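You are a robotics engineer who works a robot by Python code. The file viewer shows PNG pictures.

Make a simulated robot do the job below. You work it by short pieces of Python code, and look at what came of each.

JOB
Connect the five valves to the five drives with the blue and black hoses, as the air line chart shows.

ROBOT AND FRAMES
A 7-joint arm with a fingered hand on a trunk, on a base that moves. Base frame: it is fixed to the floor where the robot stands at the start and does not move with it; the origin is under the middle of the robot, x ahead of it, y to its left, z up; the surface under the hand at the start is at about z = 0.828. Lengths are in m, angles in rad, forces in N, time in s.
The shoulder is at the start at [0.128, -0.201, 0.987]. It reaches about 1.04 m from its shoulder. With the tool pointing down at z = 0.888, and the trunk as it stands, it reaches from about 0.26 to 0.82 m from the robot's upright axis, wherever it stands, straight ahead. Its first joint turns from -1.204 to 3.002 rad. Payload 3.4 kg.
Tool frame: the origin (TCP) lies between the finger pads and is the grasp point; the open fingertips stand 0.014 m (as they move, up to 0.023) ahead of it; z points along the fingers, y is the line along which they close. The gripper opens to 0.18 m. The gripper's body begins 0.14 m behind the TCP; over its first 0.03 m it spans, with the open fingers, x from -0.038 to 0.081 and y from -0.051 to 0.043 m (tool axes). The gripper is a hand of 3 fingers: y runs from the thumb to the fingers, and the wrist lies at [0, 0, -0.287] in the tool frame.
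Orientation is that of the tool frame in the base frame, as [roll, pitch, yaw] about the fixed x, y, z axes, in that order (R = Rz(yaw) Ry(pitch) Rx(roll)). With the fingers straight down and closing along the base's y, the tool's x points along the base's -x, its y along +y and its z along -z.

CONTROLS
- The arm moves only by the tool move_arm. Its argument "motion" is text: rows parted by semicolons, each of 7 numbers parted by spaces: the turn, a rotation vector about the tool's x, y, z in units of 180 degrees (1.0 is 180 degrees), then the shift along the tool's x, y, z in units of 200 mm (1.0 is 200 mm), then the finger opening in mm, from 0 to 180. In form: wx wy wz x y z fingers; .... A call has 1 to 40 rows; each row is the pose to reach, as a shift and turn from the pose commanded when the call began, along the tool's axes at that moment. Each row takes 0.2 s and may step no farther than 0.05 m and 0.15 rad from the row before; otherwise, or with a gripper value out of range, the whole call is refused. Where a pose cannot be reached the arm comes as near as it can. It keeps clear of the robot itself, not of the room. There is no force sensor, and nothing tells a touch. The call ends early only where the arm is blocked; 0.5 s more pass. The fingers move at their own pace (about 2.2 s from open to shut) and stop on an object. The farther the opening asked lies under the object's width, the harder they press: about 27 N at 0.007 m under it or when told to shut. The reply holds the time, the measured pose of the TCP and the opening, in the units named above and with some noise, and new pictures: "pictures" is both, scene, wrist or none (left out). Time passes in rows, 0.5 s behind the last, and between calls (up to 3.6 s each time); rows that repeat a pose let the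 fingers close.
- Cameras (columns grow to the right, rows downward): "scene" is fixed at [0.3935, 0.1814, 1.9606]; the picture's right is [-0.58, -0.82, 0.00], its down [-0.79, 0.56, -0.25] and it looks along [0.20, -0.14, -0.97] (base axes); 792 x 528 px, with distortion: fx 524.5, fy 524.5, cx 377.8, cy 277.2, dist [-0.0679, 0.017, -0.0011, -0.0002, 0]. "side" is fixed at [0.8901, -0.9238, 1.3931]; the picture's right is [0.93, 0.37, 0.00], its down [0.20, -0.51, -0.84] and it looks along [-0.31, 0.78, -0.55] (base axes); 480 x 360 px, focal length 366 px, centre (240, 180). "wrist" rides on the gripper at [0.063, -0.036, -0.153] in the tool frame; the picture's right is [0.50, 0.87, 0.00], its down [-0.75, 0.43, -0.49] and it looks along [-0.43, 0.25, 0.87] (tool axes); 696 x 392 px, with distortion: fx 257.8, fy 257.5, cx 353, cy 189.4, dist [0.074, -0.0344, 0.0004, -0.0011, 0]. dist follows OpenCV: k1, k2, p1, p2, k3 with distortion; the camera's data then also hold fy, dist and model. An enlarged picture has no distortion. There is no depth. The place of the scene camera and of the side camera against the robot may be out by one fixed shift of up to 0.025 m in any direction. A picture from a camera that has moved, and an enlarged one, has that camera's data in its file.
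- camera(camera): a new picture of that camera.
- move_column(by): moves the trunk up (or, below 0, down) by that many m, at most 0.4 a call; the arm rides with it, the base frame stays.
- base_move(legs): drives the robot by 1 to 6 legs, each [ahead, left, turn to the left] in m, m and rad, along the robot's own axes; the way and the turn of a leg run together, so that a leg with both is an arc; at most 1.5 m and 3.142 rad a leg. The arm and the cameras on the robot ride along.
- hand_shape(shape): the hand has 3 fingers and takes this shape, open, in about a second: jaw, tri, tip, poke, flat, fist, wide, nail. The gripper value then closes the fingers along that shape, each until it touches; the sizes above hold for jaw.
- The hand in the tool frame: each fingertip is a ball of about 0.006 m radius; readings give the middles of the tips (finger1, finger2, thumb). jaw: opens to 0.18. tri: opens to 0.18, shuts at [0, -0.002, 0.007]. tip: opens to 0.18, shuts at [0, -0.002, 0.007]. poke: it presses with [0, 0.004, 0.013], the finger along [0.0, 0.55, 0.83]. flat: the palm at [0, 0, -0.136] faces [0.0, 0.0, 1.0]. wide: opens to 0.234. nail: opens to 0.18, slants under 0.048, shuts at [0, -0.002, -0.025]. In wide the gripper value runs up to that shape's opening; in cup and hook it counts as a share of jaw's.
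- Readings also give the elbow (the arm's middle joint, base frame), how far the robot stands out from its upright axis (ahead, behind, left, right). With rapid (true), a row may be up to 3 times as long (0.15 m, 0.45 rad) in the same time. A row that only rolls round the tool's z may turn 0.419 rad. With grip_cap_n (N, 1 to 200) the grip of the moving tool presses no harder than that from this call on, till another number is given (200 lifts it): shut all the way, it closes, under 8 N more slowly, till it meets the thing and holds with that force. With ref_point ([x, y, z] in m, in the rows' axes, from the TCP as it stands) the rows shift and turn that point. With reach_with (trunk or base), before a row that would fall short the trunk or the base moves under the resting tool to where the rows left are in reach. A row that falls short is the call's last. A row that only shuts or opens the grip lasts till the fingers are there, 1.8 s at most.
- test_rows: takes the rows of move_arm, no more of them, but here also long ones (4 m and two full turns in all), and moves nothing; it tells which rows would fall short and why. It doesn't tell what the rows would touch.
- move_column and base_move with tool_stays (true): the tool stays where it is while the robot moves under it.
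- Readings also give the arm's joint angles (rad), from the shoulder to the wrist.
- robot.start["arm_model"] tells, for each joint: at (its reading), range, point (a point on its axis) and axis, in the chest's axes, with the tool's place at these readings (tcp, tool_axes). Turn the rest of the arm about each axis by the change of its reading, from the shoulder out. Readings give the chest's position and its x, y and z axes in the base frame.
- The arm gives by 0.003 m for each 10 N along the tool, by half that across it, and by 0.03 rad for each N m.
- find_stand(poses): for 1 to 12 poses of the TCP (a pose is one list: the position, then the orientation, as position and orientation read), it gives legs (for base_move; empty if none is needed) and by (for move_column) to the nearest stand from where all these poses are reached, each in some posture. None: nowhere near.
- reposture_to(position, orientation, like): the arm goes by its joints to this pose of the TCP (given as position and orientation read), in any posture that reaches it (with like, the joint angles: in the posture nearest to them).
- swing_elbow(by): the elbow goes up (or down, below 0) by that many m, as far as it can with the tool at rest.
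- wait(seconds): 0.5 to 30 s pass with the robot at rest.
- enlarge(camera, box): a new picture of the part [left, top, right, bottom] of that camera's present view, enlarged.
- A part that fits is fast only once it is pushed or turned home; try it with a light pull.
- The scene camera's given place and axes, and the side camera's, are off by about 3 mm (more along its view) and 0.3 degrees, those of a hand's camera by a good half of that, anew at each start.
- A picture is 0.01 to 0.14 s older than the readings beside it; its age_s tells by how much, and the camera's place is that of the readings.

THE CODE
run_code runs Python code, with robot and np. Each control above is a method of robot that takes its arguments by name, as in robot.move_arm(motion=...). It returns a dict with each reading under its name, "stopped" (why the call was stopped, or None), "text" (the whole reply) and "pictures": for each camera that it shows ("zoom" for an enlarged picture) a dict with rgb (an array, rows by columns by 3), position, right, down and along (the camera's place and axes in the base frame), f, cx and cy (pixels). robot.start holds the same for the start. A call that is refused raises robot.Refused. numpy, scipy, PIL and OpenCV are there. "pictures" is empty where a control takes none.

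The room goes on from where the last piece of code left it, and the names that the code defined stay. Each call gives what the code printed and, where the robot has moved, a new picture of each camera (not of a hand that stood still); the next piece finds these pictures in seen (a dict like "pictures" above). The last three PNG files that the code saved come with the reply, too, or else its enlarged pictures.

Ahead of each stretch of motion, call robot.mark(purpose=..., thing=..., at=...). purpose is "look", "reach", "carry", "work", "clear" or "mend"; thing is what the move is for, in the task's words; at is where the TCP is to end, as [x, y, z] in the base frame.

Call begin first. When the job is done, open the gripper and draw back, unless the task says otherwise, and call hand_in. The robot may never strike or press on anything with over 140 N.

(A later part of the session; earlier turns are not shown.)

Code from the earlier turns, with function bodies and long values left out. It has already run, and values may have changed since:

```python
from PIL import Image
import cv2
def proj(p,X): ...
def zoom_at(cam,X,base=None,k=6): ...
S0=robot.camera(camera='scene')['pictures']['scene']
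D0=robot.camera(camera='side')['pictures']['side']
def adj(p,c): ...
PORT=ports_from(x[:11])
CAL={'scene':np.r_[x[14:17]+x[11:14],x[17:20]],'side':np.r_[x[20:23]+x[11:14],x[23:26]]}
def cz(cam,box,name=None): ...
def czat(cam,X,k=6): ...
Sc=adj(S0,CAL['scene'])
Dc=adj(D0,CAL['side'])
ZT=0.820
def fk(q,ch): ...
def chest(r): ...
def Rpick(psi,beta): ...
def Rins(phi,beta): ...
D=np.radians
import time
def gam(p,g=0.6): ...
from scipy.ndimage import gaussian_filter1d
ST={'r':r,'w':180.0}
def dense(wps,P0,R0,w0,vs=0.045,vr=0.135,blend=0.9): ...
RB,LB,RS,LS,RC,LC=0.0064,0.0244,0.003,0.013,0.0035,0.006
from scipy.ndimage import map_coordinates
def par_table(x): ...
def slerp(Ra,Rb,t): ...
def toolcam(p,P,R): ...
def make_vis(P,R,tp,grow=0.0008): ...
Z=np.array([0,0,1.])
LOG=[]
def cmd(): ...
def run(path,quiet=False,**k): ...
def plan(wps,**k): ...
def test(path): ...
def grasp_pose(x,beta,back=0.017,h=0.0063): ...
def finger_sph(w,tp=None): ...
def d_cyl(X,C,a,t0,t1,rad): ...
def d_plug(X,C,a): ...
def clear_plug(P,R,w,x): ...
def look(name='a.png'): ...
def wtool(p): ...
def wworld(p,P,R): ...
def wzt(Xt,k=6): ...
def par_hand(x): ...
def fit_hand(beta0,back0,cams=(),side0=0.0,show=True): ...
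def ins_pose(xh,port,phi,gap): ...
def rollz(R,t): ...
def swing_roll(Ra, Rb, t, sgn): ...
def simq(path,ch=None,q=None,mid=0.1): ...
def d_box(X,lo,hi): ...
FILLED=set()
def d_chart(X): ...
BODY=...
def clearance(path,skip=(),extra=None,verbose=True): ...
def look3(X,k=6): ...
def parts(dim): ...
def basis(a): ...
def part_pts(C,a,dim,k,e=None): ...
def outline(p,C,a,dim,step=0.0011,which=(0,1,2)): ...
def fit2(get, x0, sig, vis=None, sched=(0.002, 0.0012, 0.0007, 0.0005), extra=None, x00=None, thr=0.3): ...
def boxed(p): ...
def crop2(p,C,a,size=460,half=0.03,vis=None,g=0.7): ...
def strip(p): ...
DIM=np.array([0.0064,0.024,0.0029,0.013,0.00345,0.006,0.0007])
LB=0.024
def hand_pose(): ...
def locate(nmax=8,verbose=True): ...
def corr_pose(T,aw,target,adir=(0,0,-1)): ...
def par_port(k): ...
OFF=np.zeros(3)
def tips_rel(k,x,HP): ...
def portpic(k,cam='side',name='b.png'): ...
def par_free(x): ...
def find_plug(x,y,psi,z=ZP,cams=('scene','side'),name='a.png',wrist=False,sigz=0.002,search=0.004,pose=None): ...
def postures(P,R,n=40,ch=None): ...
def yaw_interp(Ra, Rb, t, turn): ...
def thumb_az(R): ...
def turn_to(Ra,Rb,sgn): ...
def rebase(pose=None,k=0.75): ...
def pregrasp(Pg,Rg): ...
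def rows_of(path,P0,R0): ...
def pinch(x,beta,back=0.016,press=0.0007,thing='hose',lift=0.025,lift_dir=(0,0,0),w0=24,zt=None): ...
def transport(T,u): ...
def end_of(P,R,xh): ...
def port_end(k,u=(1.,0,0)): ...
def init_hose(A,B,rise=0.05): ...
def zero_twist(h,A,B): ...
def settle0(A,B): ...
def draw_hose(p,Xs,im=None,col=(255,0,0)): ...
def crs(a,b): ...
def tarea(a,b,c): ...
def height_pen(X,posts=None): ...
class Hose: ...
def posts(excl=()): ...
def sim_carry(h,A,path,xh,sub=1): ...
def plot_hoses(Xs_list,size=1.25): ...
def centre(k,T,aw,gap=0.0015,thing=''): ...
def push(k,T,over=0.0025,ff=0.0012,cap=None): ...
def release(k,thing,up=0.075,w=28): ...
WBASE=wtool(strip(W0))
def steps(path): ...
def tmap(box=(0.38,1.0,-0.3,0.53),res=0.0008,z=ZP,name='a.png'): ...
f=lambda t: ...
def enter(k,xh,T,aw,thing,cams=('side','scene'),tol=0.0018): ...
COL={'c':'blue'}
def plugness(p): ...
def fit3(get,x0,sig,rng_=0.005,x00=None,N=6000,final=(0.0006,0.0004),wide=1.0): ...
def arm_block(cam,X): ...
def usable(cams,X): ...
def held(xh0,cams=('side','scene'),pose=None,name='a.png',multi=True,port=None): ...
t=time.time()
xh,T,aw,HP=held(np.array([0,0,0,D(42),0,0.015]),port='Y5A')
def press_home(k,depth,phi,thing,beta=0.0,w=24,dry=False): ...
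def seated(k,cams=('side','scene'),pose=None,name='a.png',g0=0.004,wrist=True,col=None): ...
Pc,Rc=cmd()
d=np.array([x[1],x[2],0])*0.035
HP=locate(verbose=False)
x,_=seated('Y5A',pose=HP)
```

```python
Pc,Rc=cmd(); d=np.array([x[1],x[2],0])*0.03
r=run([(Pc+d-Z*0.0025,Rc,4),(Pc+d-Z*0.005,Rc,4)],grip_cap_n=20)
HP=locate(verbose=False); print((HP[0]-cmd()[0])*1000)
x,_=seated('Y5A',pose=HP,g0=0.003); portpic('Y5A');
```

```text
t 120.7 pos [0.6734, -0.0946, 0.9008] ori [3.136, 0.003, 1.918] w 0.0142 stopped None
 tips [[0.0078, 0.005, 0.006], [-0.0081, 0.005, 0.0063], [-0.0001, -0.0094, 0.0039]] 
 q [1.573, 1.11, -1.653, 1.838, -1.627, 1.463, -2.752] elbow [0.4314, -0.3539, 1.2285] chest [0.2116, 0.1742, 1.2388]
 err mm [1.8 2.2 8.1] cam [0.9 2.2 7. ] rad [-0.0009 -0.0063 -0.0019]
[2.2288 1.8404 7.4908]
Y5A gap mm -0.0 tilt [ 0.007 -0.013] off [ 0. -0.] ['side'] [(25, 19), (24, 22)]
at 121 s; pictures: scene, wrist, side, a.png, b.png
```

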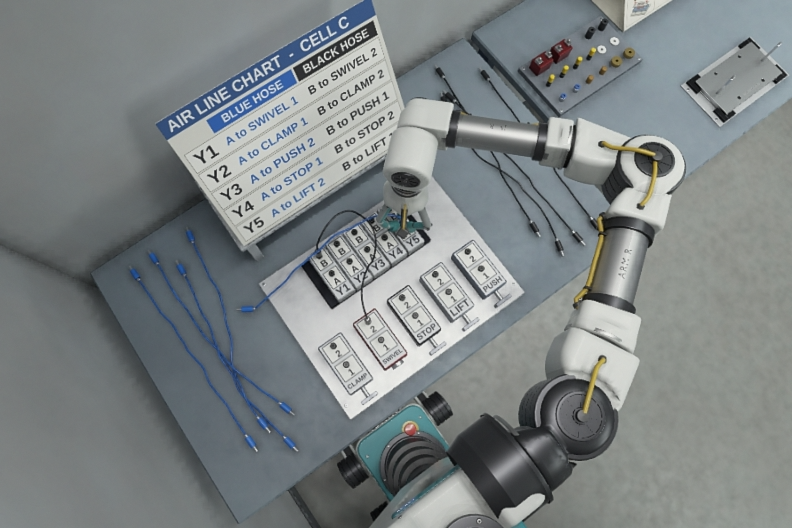

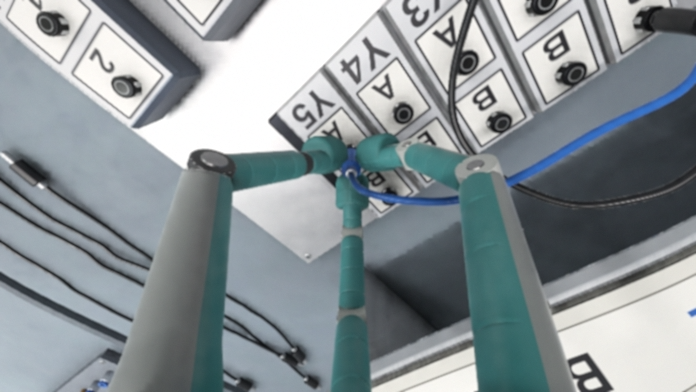

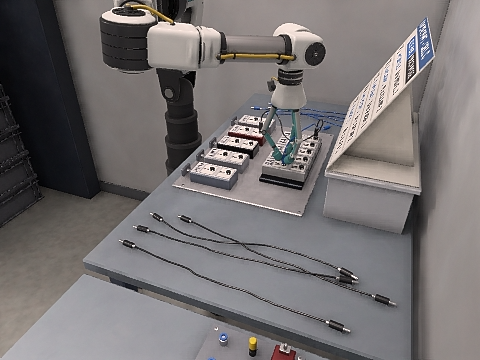

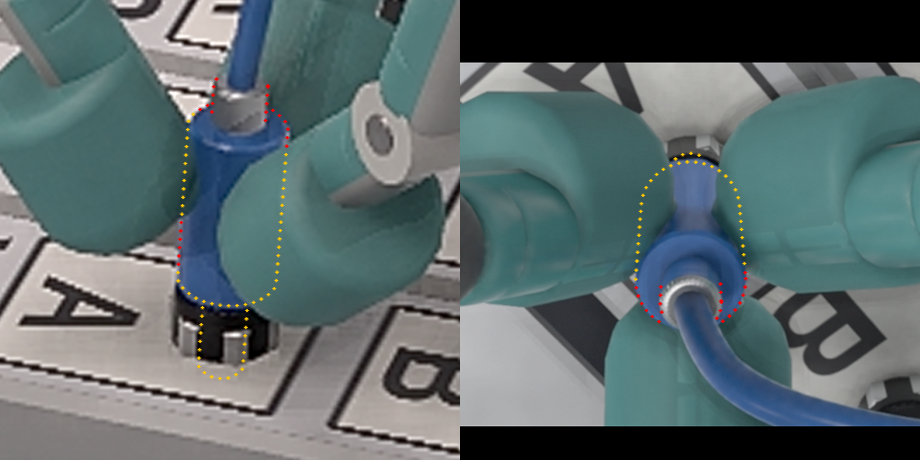

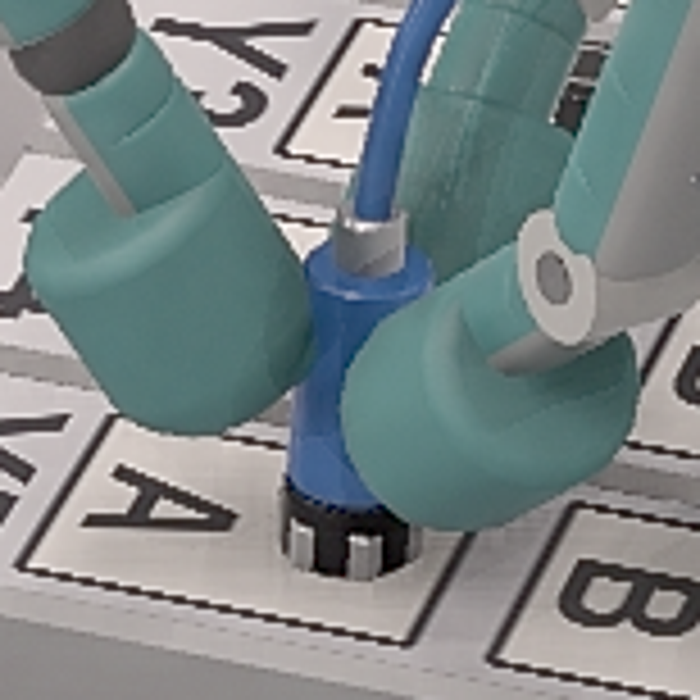

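```python
r=release('Y5A','blue hose in Y5 A',up=0.085)
HP=locate(); x,_=seated('Y5A',pose=HP,g0=0.001,name='c.png')
def overview():
    pS=cz('side',[190,85,340,200]); pC=cz('scene',[225,175,530,400])
    Image.fromarray(gam(pS,0.7)).resize((960,720),Image.BICUBIC).save('a.png'); Image.fromarray(gam(pC,0.8)).resize((1188,786),Image.BICUBIC).save('b.png'); return pS,pC
pS,pC=overview()
```

```text
t 122.1 pos [0.6691, -0.0947, 0.9856] ori [-3.141, 0.0, 1.918] w 0.0277 stopped None
 tips [[0.0171, 0.0101, 0.0072], [-0.0172, 0.01, 0.0068], [-0.0005, -0.0192, 0.0074]] 
 q [1.679, 1.119, -1.564, 1.857, -1.529, 1.634, -2.745] elbow [0.4257, -0.3527, 1.2537] chest [0.2116, 0.1727, 1.2387]
 err mm [-2.5  2.1  0.2] cam [-1.4  3.3 -0. ] rad [-0.0002  0.0006 -0.0019]
rings [('Y4A', [0.2, 2.1]), ('Y3A', [0.3, 2.1]), ('Y2A', [0.3, 2.1]), ('Y3B', [0.3, 2.0]), ('Y2B', [0.3, 2.1]), ('PUSH2', [-0.0, 2.0]), ('PUSH1', [-0.1, 2.0])] 
 corr [-0.2 -2.  -0.3] [-0.0004 -0.0006  0.0008] res 0.2
Y5A gap mm -0.3 tilt [ 0.001 -0.   ] off [-0.1  0.3] ['side', 'scene'] [(51, 40), (34, 22), (34, 26)]
at 122 s; pictures: scene, wrist, side, c.png, a.png, b.png
```

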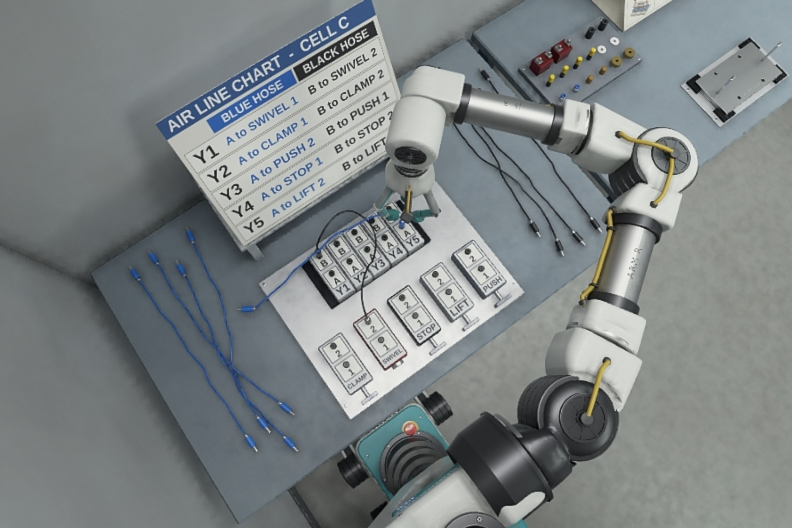

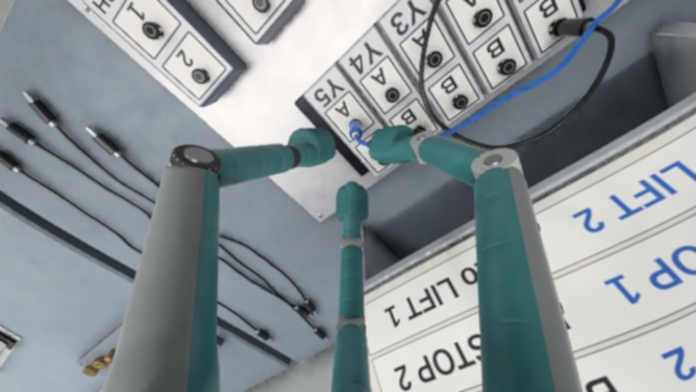

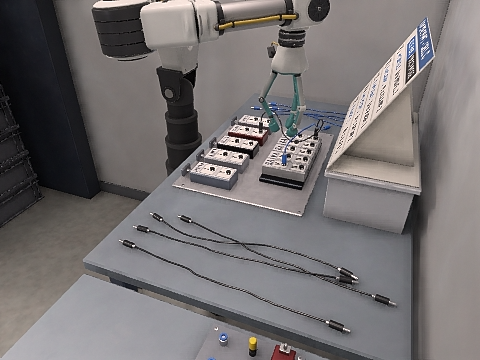

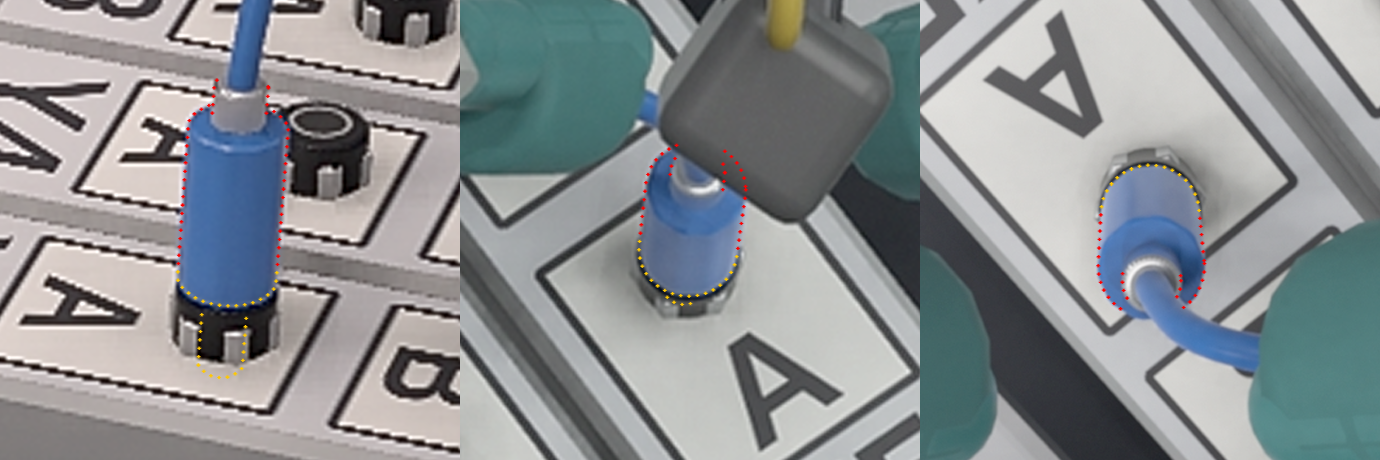

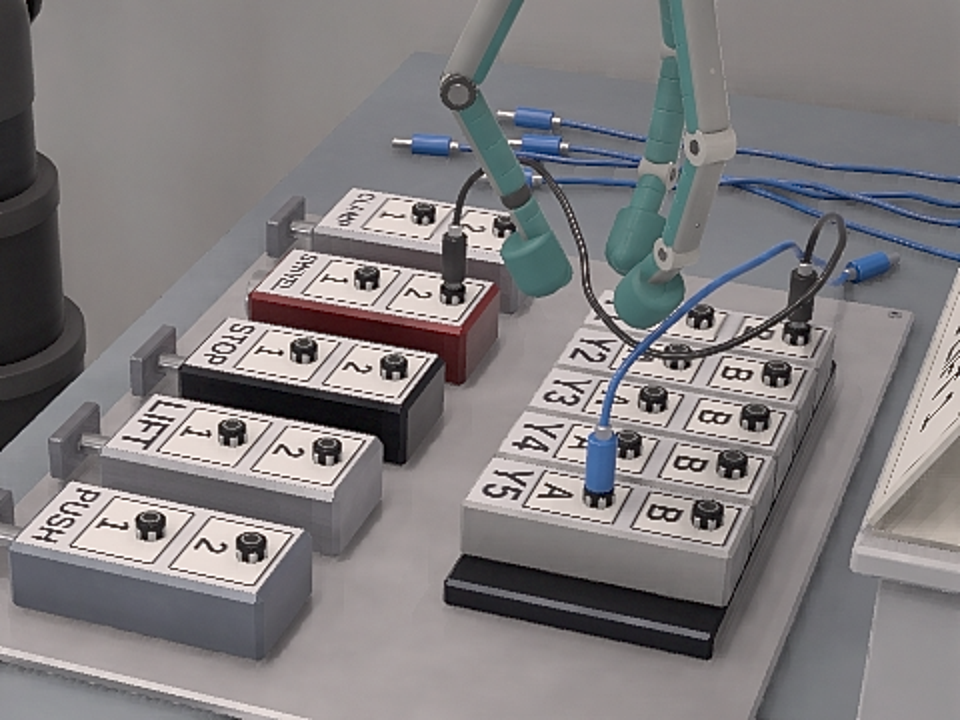

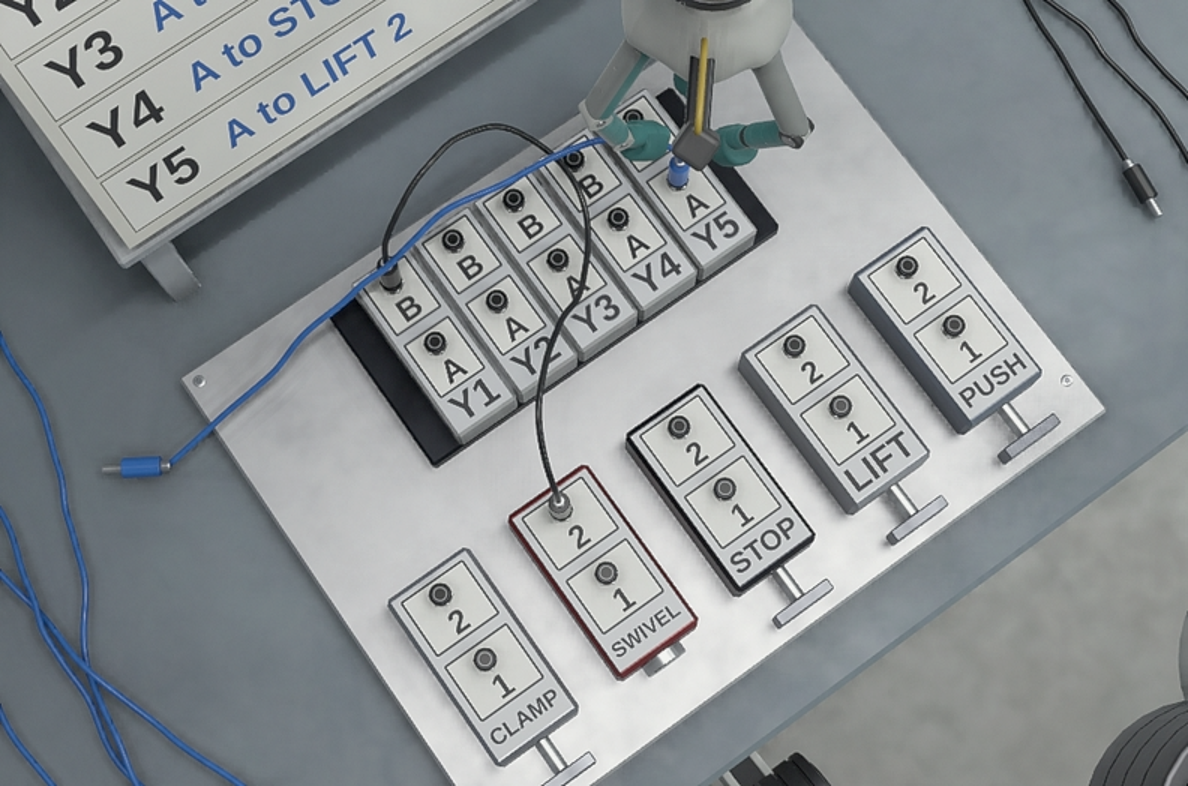

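```python
import inspect
overview()
```

```text
at 122 s; pictures: a.png, b.png
```

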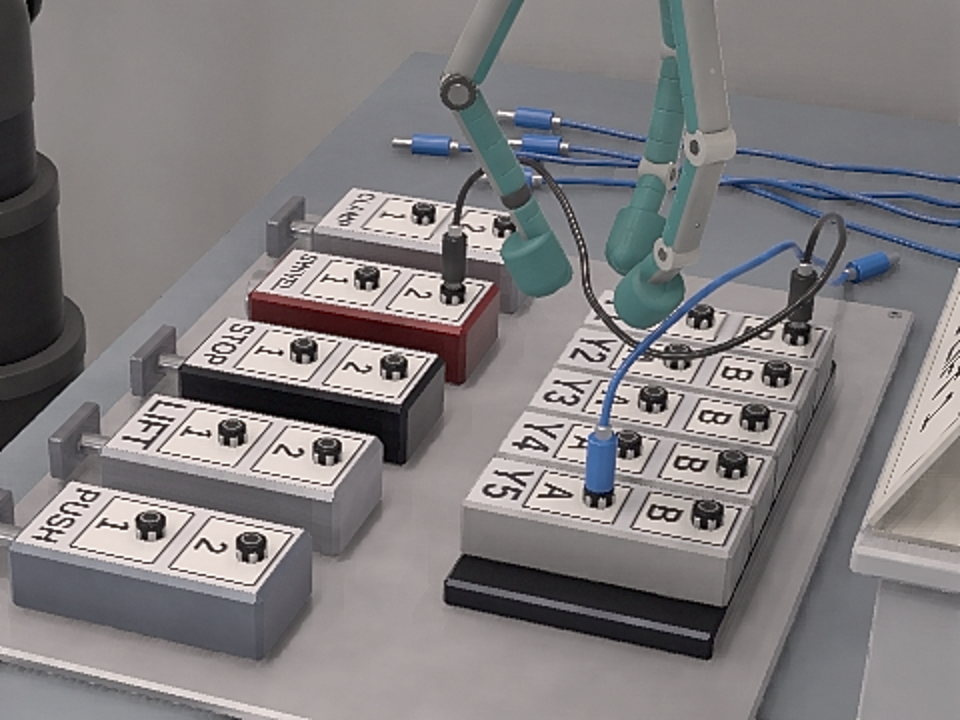

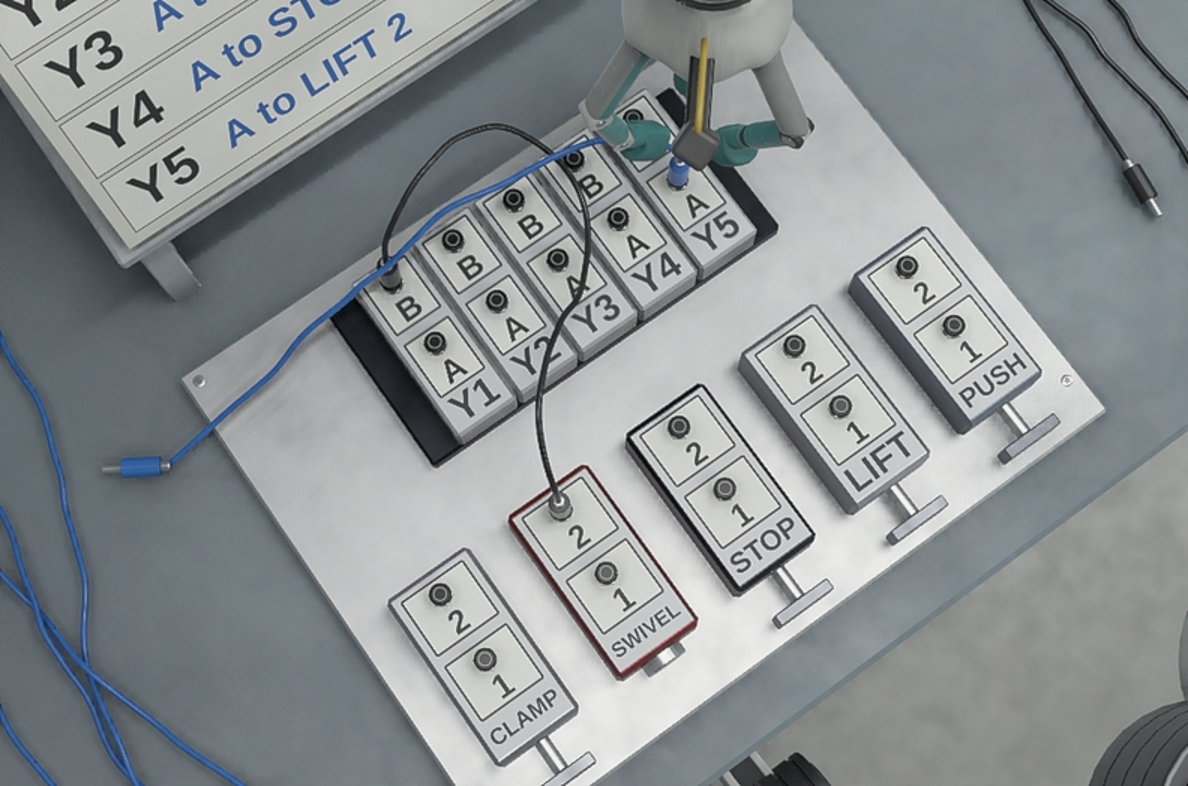

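```python
np.set_printoptions(precision=4,suppress=True,linewidth=170)
for l in LOG[-9:]:
    print(l['r']['clock'],'cmd',l['cmd'][0],'meas',l['meas'][0],'w',l['r']['width'],np.array(l['r']['fingertips']).ravel())
print(OFF)
HP=locate(); print(HP[0]-cmd()[0])
x,im=seated('SWIVEL2',g0=0.004,col='black',wrist=False,pose=HP)
x2,im2=seated('Y1B',g0=0.004,col='black',wrist=False,pose=HP,name='b.png')
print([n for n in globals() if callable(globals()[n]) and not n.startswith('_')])
```

```text
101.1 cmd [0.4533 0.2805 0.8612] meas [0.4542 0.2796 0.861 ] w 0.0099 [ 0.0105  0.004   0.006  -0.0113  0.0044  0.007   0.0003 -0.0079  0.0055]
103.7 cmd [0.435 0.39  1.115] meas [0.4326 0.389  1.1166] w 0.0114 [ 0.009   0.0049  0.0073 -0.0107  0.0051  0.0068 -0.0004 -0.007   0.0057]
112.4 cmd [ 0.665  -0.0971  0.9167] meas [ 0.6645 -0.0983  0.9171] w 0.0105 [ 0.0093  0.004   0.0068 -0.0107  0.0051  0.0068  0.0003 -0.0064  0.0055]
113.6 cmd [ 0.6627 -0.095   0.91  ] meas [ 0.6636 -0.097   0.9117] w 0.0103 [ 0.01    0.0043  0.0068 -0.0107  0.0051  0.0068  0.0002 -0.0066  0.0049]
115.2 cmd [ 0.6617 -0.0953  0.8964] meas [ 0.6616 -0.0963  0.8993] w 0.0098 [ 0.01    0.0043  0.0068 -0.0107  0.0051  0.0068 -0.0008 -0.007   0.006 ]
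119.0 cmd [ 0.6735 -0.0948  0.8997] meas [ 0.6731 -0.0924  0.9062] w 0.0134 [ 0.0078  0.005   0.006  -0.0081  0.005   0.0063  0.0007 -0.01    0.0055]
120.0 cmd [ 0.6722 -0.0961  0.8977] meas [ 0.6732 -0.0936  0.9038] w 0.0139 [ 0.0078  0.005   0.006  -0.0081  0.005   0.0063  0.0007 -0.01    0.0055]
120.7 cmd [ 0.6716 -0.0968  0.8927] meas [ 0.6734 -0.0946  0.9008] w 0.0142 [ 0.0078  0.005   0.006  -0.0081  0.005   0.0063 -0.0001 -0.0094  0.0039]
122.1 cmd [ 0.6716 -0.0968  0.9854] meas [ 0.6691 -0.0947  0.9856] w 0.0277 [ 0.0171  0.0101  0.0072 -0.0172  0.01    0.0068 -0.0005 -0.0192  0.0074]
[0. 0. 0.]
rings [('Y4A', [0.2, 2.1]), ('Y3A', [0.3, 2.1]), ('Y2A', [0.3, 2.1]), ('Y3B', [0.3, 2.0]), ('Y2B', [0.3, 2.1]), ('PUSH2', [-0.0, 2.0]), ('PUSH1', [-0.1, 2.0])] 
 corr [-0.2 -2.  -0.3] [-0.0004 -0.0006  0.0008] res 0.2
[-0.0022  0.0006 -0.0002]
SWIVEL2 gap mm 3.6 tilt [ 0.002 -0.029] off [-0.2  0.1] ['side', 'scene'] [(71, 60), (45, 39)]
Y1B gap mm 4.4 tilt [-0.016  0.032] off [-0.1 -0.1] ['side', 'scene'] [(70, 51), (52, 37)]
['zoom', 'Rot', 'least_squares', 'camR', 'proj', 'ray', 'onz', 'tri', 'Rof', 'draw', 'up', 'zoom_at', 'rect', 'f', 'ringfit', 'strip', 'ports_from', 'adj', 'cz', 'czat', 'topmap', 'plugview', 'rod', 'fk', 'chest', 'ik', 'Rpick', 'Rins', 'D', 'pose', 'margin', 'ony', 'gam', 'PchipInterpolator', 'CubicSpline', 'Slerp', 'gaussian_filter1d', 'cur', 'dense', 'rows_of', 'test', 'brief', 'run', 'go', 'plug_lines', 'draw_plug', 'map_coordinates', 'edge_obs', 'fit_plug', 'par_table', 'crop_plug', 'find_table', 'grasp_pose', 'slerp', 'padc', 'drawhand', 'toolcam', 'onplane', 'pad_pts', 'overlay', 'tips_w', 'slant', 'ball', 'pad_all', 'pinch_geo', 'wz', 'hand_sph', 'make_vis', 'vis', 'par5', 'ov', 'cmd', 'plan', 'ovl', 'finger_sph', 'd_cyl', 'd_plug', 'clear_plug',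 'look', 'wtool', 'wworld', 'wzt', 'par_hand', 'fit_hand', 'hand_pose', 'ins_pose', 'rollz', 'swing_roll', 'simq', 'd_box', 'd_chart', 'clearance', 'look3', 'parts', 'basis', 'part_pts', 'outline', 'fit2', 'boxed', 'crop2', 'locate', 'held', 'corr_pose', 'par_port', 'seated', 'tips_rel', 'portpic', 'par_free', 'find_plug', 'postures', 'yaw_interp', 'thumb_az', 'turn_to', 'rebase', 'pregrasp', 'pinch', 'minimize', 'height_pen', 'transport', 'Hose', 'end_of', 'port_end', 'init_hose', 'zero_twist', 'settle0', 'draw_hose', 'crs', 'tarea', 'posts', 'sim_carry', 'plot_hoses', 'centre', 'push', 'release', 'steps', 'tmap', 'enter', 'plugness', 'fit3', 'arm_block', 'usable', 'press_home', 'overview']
at 122 s; pictures: a.png, b.png
```

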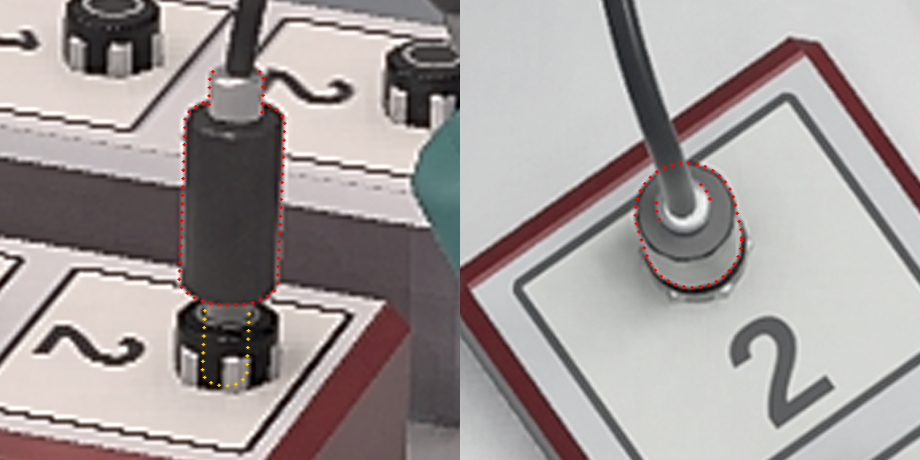

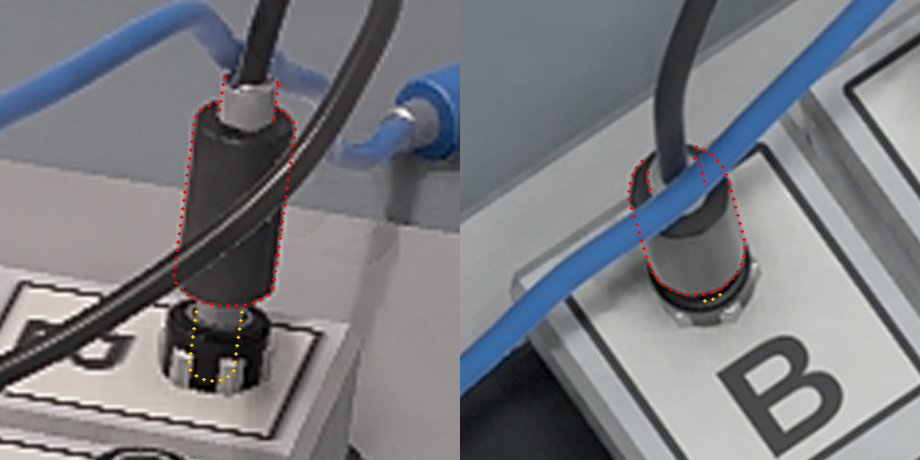

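```python
rebase(HP,k=1.0)
k='SWIVEL2'; Rn=Rins(D(170),0); Pn=PORT[k]+Z*(0.0036+0.018)-Rn@np.array([0,0,0.0068])
Pc,Rc=cmd()
path=plan([(Pc+np.array([-0.012,0,0.04]),Rc,28),(np.array([0.56,0.03,1.02]),slerp(Rc,Rn,0.8),28),(np.r_[Pn[:2]+[-0.004,0],0.985],Rn,28),(Pn+Z*0.03,Rn,26,0.7),(Pn,Rn,24,0.4)],blend=0.6)
clearance(path,skip=(k,)); t=test(path); print(simq(path)[[0,len(path)//2,-1]])
if 'every row' in t:
    robot.mark(purpose='reach',thing='black hose plug in SWIVEL 2',at=list(map(float,Pn)))
    r=run(path); HP=locate(); print('located',HP[0],'target',Pn,(HP[0]-Pn)*1000)
    x,im=seated(k,g0=0.004,col='black',pose=HP)
```

```text
clear mm: [('SWIVEL', np.float64(24.0), 10), ('SWIVEL1', np.float64(25.4), 10), ('STOP', np.float64(44.1), 10), ('CLAMP', np.float64(46.6), 10), ('valves', np.float64(52.9), 10)]
11 rows: every row is in reach

[[ 1.7086  1.1217 -1.5573  1.8508 -1.5009  1.6606 -2.7469  0.      0.423  -0.3563  1.2569]
 [ 1.7935  0.8653 -1.6346  2.1895 -1.4276  1.5662 -1.6985  0.      0.4974 -0.2956  1.2854]
 [ 1.6448  0.7646 -1.764   2.1819 -1.6452  1.4199 -1.5439  0.      0.5273 -0.2669  1.2418]]
t 124.8 pos [0.5475, 0.0864, 0.8993] ori [-3.138, -0.002, 1.395] w 0.0245 stopped None
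 tips [[0.0162, 0.0089, 0.0071], [-0.0158, 0.0087, 0.0068], [-0.0005, -0.0192, 0.0074]] 
 q [1.607, 0.766, -1.705, 2.19, -1.651, 1.463, -1.532] elbow [0.53, -0.2651, 1.2307] chest [0.2139, 0.1743, 1.2352]
 err mm [2.6 1.3 0.5] cam [3.4 0.9 0.6] rad [ 0.0026  0.0032 -0.0013]
rings [('CLAMP2', [-0.2, 0.5]), ('STOP2', [-0.4, 0.5]), ('Y3A', [-0.4, 0.5]), ('Y4A', [-0.3, 0.4]), ('LIFT2', [-0.4, 0.3]), ('LIFT1', [-0.4, 0.5]), ('Y5B', [-0.5, 0.4])] 
 corr [ 0.3 -0.5  0. ] [ 0.0001 -0.0002  0.0006] res 0.3
located [0.5479 0.0859 0.8992] target [0.5449 0.0851 0.8988] [2.9938 0.7991 0.422 ]
SWIVEL2 gap mm 3.7 tilt [ 0.001 -0.014] off [-0.1  0.5] ['side'] [(9, 9), (57, 47)]
at 125 s; pictures: scene, wrist, side, a.png
```

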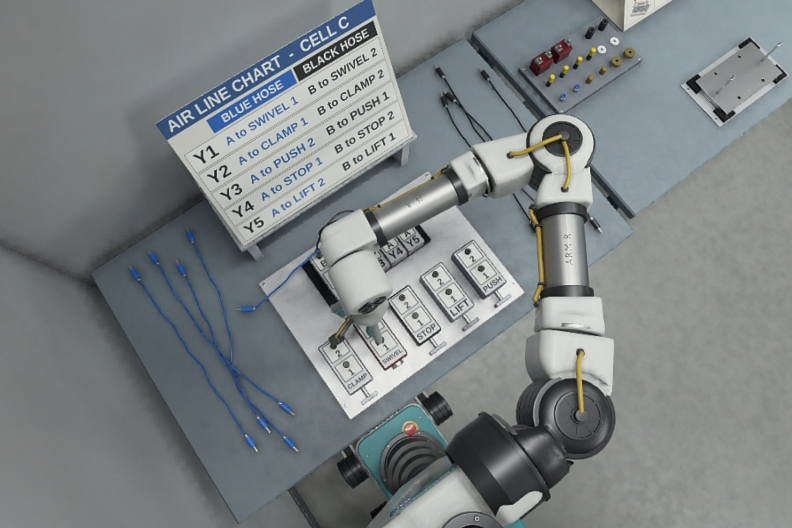

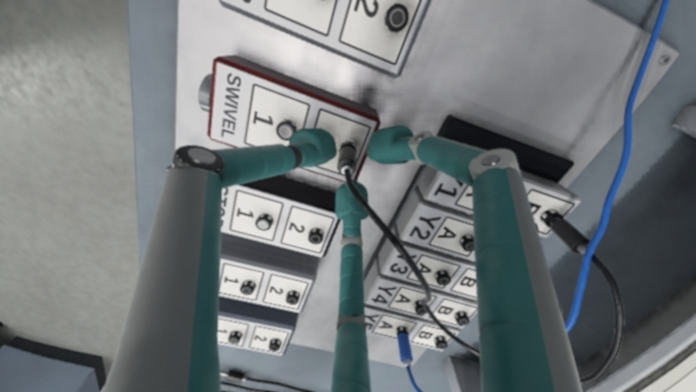

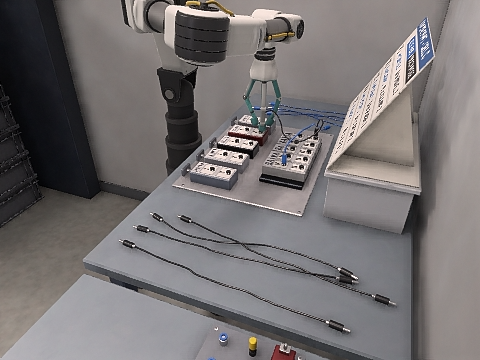

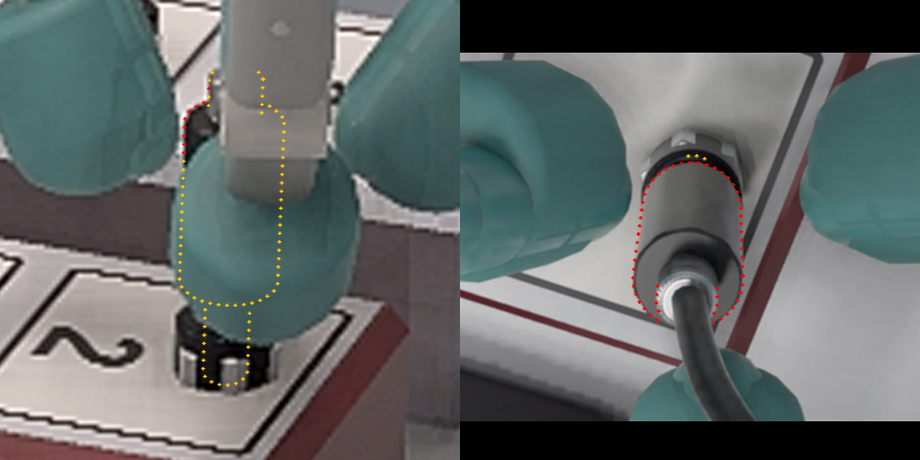

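```python
def press_now(k,gap,HP,thing,extra=0.0095,cap=20,lean=(0,0)):
    Pc,Rc=cmd(); P,R=HP; Rn=Rins(thumb_az(R),0); Pn=PORT[k]+Z*(gap+0.018+0.0068)+np.r_[lean,0]
    ST['cmd']=(P,R); Pn[2]=np.clip(P[2],Pn[2]-0.002,Pn[2]+0.001); tot=gap+extra
    robot.mark(purpose='work',thing=thing,at=list(map(float,Pn-Z*gap)))
    path=[(Pn,Rn,ST['w']-3),(Pn,Rn,4)]+[(Pn-Z*tot*s,Rn,4) for s in (0.4,0.75,1.0)]
    r=run(path,grip_cap_n=cap); FILLED.add(k); HP=locate(); off=(HP[0]-cmd()[0])*1000; print('arm gave mm',off,'went down',(Pn[2]-HP[0][2])*1000); return HP
HP=press_now('SWIVEL2',0.0037,HP,'black hose plug in SWIVEL 2')
x,im=seated('SWIVEL2',g0=0.001,col='black',pose=HP)
portpic('SWIVEL2');
```

```text
t 126.8 pos [0.5446, 0.0859, 0.8918] ori [3.139, 0.003, 1.393] w 0.0137 stopped None
 tips [[0.0089, 0.0037, 0.006], [-0.0074, 0.0056, 0.0055], [0.0004, -0.0092, 0.0055]] 
 q [1.593, 0.764, -1.712, 2.199, -1.677, 1.459, -1.518] elbow [0.5319, -0.2633, 1.2257] chest [0.212, 0.1747, 1.2356]
 err mm [-0.3  0.8  5.8] cam [-0.7  1.1  6.2] rad [-0.0034 -0.002  -0.0026]
rings [('CLAMP2', [-0.1, 0.4]), ('STOP2', [-0.6, 0.5]), ('LIFT1', [-0.8, 0.1]), ('LIFT2', [-0.8, -0.0]), ('Y4A', [-0.8, 0.4]), ('PUSH2', [-0.9, -0.7])] 
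 corr [ 0.3 -0.5  0.1] [ 0.0023 -0.0019  0.0026] res 0.5
arm gave mm [-0.1536  0.1647  6.2391] went down 6.960892469715763
SWIVEL2 gap mm -1.1 tilt [-0.039  0.011] off [0. 0.] ['side'] [(2, 1), (25, 22)]
at 127 s; pictures: scene, wrist, side, a.png, b.png
```

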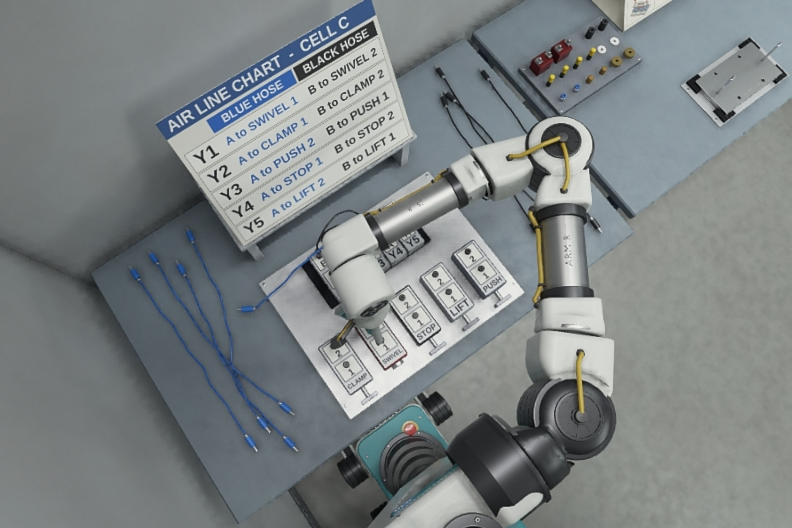

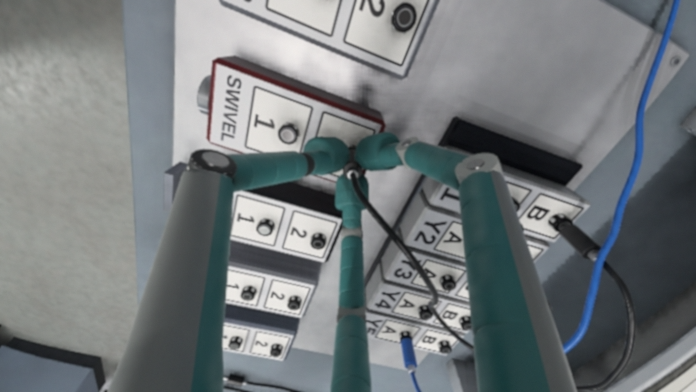

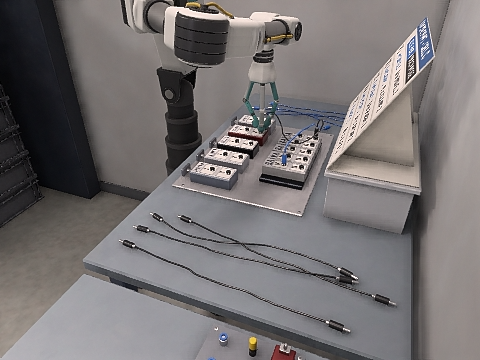

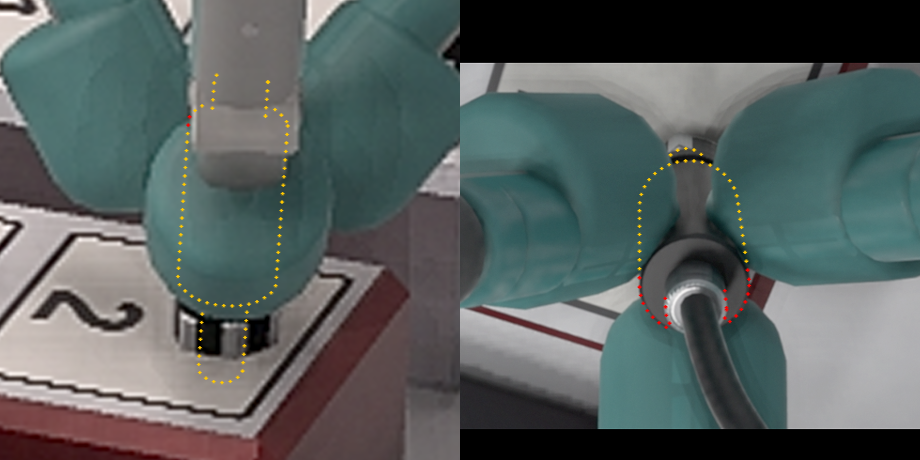

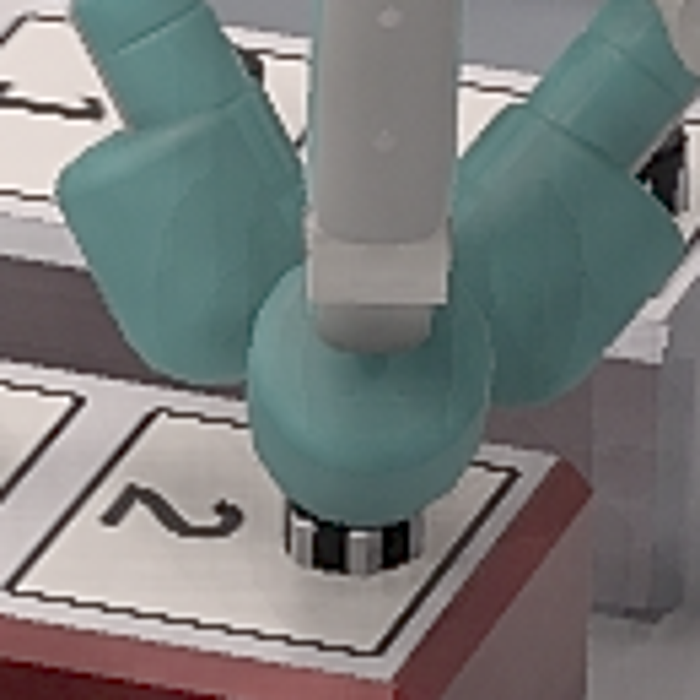

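```python
COL['c']='blue'
xb=find_plug(0.727,0.284,D(57),name='a.png')
tmap((0.55,0.95,0.1,0.5),0.0005,name='b.png')
x=[xb[0],xb[1],xb[3]]
for beta in (44,50):
    Pg,Rg=grasp_pose(x,D(beta)); Pp=pregrasp(Pg,Rg); print(beta,Pg,np.degrees(thumb_az(Rg)))
    clearance([(Pg,Rg,24),(Pp,Rg,24)]); print(postures(Pg,Rg,20)[::3])
```

```text
plug [0.7263 0.2819 0.826 ] psi 57.8 pitch -0.1 [(95, 78), (81, 74)]
44 [0.7237 0.2777 0.8362] 57.77918162958242
clear mm: [('table', np.float64(-1.0), 0), ('board', np.float64(-0.2), 0), ('stand', np.float64(48.7), 0), ('chart', np.float64(52.7), 0), ('vbase', np.float64(54.2), 1)]
[[ 1.0441  0.6907 -1.6237  2.1177  0.4971 -0.7706 -2.443   0.4952 -0.2418  1.0634]
 [ 0.7733  0.6338 -1.2995  2.128   0.5614 -0.934  -2.6979  0.4549 -0.2245  0.9967]
 [ 0.2657  0.1776 -0.6357  2.1163  0.4878 -1.3817  2.9689  0.3394 -0.0711  0.8679]
 [ 0.1124 -0.3612 -0.2715  2.0678  0.2152 -1.6397  2.4296  0.2848  0.1219  0.8806]
 [ 0.7101  0.5851 -0.9542  1.8671 -2.2314  0.9675 -0.0353  0.4515 -0.2122  0.9837]
 [ 0.2708  0.15   -0.322   1.9016 -2.4706  1.3796 -0.5326  0.3457 -0.0694  0.8697]]
50 [0.7243 0.2786 0.8361] 57.77918162958242
clear mm: [('table', np.float64(-0.9), 0), ('board', np.float64(3.0), 0), ('stand', np.float64(44.4), 0), ('chart', np.float64(48.5), 0), ('vbase', np.float64(60.6), 0)]
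[[ 1.2303  0.6437 -1.7638  2.1101  0.6181 -0.8141 -2.3783  0.5295 -0.227   1.108 ]
 [ 0.5472  0.4133 -0.9518  2.1073  0.5988 -1.3007 -2.972   0.4213 -0.1523  0.9266]
 [ 1.3733  0.6057 -1.7022  1.8229 -2.0796  0.6995  0.3876  0.5524 -0.2141  1.1524]
 [ 1.9803  0.212  -2.4103  1.8882 -2.5552  0.29    1.5019  0.591  -0.0811  1.3504]
 [ 0.3634  0.1604 -0.3883  1.8808 -2.509   1.4833 -0.438   0.3782 -0.0713  0.8821]]
at 127 s; pictures: a.png, b.png
```

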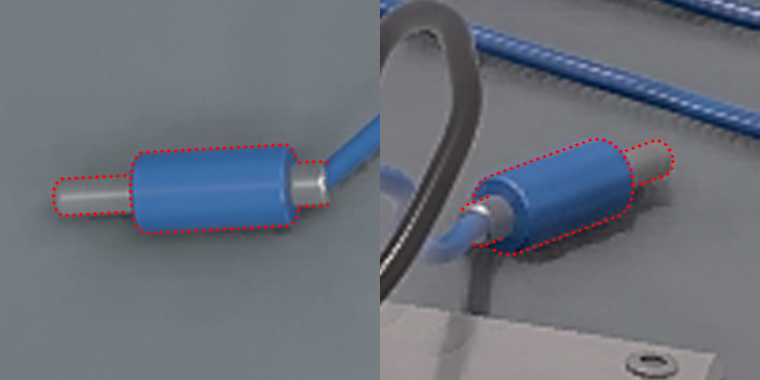

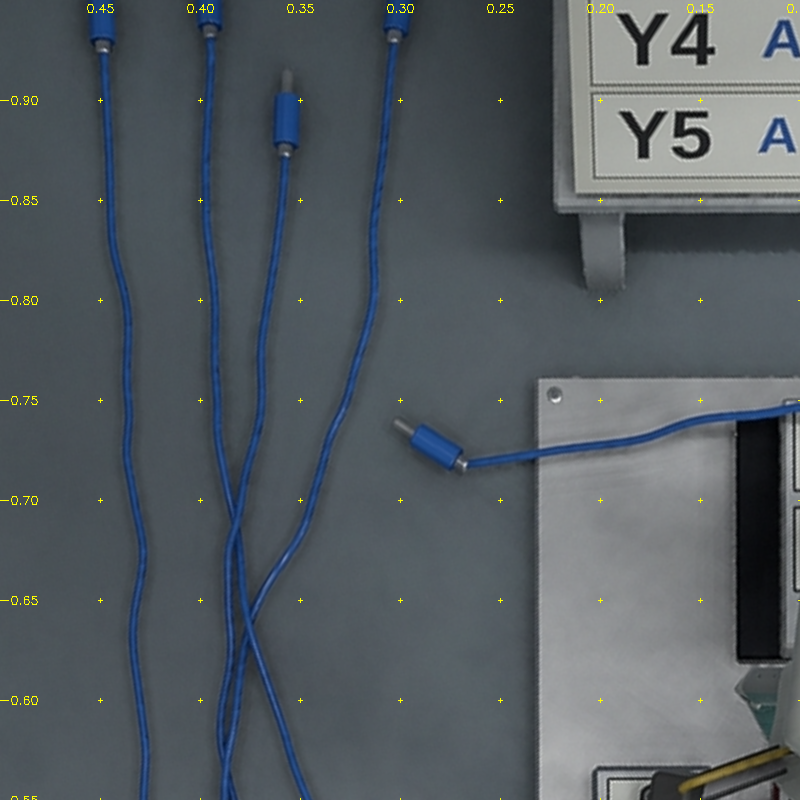

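```python
def blueness(p):
    a=p['rgb'].astype(np.float32); return np.clip((a[...,2]-a[...,0])/(a.sum(2)/3+20),0,2)
def darkness(p):
    g=np.sqrt(p['rgb'].astype(np.float32).mean(2)+4); k=cv2.getStructuringElement(cv2.MORPH_ELLIPSE,(25,25)); return cv2.morphologyEx(cv2.GaussianBlur(g,(0,0),1),cv2.MORPH_BLACKHAT,k)/4
def samp(M,p,X):
    u=proj(p,X).astype(np.float32); return map_coordinates(M,[u[:,1],u[:,0]],order=1,cval=0)
def bbox(cam,X,m=6):
    b=Sc if cam=='scene' else Sd; u=proj(b,X); H,W=b['rgb'].shape[:2] if 'rgb' in b else (528,792)
    return [*np.maximum(u.min(0)-m,0),*np.minimum(u.max(0)+m,[W,H])]
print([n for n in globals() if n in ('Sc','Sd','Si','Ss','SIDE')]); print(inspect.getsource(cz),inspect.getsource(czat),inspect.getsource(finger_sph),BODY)
```

```text
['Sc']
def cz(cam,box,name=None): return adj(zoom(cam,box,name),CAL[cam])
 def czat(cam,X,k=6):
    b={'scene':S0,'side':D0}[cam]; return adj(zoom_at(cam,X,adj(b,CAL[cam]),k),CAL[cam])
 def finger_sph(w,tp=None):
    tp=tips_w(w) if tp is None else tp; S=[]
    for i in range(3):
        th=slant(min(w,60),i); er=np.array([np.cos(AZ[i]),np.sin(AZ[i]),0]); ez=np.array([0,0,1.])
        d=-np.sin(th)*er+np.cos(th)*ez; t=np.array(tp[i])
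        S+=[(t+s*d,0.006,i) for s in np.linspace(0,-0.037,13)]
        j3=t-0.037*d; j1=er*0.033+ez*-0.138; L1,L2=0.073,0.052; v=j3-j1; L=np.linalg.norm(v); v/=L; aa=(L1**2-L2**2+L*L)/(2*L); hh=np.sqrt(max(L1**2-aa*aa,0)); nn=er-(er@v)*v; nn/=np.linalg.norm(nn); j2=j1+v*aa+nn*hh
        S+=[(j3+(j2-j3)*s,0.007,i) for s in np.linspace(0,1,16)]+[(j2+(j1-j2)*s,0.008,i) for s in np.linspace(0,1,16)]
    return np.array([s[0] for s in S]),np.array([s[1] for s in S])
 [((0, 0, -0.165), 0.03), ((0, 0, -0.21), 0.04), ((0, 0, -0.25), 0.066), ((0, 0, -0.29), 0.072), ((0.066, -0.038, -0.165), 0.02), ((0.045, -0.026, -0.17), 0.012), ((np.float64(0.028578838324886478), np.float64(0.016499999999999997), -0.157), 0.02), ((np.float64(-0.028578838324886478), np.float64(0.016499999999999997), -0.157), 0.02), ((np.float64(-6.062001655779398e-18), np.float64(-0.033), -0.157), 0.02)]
at 127 s; pictures: none, as the robot has not moved
```

```python
def czbox(cam,X,m=6):
    b=adj({'scene':S0,'side':D0}[cam],CAL[cam]); u=proj(b,X); W,H={'scene':(792,528),'side':(480,360)}[cam]
    return cz(cam,[*np.maximum(u.min(0)-m,0),*np.minimum(u.max(0)+m,[W,H])])
def corners(x0,x1,y0,y1,z0,z1): return np.array([[x,y,z] for x in (x0,x1) for y in (y0,y1) for z in (z0,z1)])
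def trace(X0,d0,pics,cue,n=60,ds=0.006,beam=300,kap=0.35,seed=0):
    # beam search of a smooth 3-D curve through all views
    Ms=[cv2.GaussianBlur(np.minimum(cue(p),1).astype(np.float32),(0,0),2.0) for p in pics]; rs=np.random.default_rng(seed)
    Xs=np.array(X0,float)[None,None]; Ds=np.array(d0,float)[None]/np.linalg.norm(d0); Sx=np.zeros(1)
    for i in range(n):
        m=40 if len(Sx)>1 else 2000; idx=np.repeat(np.arange(len(Sx)),m); dn=Ds[idx]+rs.normal(size=(len(idx),3))*kap*rs.uniform(0.1,1,(len(idx),1))*(2 if i==0 else 1); dn/=np.linalg.norm(dn,axis=1)[:,None]
        Xn=Xs[idx,-1]+dn*ds; s=Sx[idx]-(1-(dn*Ds[idx]).sum(1))*(6 if i else 1)-50*(Xn[:,2]<ZT)
        for M,p in zip(Ms,pics): s=s+0.5*(samp(M,p,Xn)+samp(M,p,Xn-dn*ds/2))
        o=np.argsort(-s); key=np.round(Xn[o]/0.0007).astype(int); _,u=np.unique(key,axis=0,return_index=True); o=o[np.sort(u)][:beam]
        Xs=np.concatenate([Xs[idx[o]],Xn[o][:,None]],1); Ds=dn[o]; Sx=s[o]
    return Xs[0]
def showcurve(pics,Xs,name='a.png',h=600):
    ims=[]
    for p in pics:
        im=np.ascontiguousarray(gam(p,0.7))
        for X,col in zip(Xs,[(255,0,0),(0,255,0),(255,255,0),(255,0,255)]*5):
            for u in proj(p,X): cv2.circle(im,(int(u[0]),int(u[1])),1,col,-1)
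        ims.append(cv2.resize(im,(int(im.shape[1]*h/im.shape[0]),h),interpolation=cv2.INTER_CUBIC))
    Image.fromarray(np.hstack(ims)).save(name)
B=corners(0.68,0.78,0.1,0.3,0.82,0.9); pics=[czbox('scene',B),czbox('side',B)]
C,a=par_table(x); col0=C-a*0.030; print(C,a)
Hb=trace(col0,[0.1,-1,0.2],pics,blueness,n=24); print(Hb[::2]); showcurve(pics,[Hb])
def clear_hose(path,H):
    o=[]
    for P,R,w in path:
        S,rr=finger_sph(max(w,9)); X=S@R.T+P; d=np.linalg.norm(X[:,None]-H[None],axis=2)-rr[:,None]-0.0018; i,j=np.unravel_index(d.argmin(),d.shape); o.append((round(d.min()*1000,1),int(i),int(j)))
    return o
for beta in (44,50,55):
  for dps in (0,8,15):
    Pg,Rg=grasp_pose([x[0],x[1],x[2]],D(beta)); M=Pg+Rg@np.array([0,0.00715,0.0068]); Rg=Rpick(x[2]+D(dps),D(beta)); Pg=M-Rg@np.array([0,0.00715,0.0068])
    print(beta,dps,clear_hose([(Pg,Rg,24),(Pg,Rg,13.5)],Hb))
```

```text
[0.7327 0.292  0.8265] [0.5332 0.846  0.    ]
[[0.7167 0.2666 0.8265]
 [0.7176 0.2554 0.8306]
 [0.7183 0.2442 0.8349]
 [0.7191 0.2329 0.8389]
 [0.7196 0.2219 0.8436]
 [0.7196 0.2109 0.8483]
 [0.7186 0.2006 0.8543]
 [0.7174 0.1916 0.8622]
 [0.7164 0.1823 0.8697]
 [0.7173 0.1718 0.8753]
 [0.7194 0.1611 0.8804]
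 [0.7212 0.1505 0.8856]
 [0.7211 0.1393 0.8899]]
44 0 [(np.float64(-1.8), 32, 16), (np.float64(-1.2), 31, 15)]
44 8 [(np.float64(7.0), 34, 17), (np.float64(7.2), 34, 17)]
44 15 [(np.float64(8.9), 46, 0), (np.float64(6.6), 47, 0)]
50 0 [(np.float64(6.3), 30, 15), (np.float64(6.7), 29, 14)]
50 8 [(np.float64(10.2), 45, 0), (np.float64(8.1), 46, 0)]
50 15 [(np.float64(8.8), 45, 0), (np.float64(6.8), 46, 0)]
55 0 [(np.float64(11.6), 45, 0), (np.float64(9.6), 46, 0)]
55 8 [(np.float64(10.1), 45, 0), (np.float64(8.2), 46, 0)]
55 15 [(np.float64(8.7), 45, 0), (np.float64(6.9), 46, 0)]
at 127 s; pictures: a.png
```

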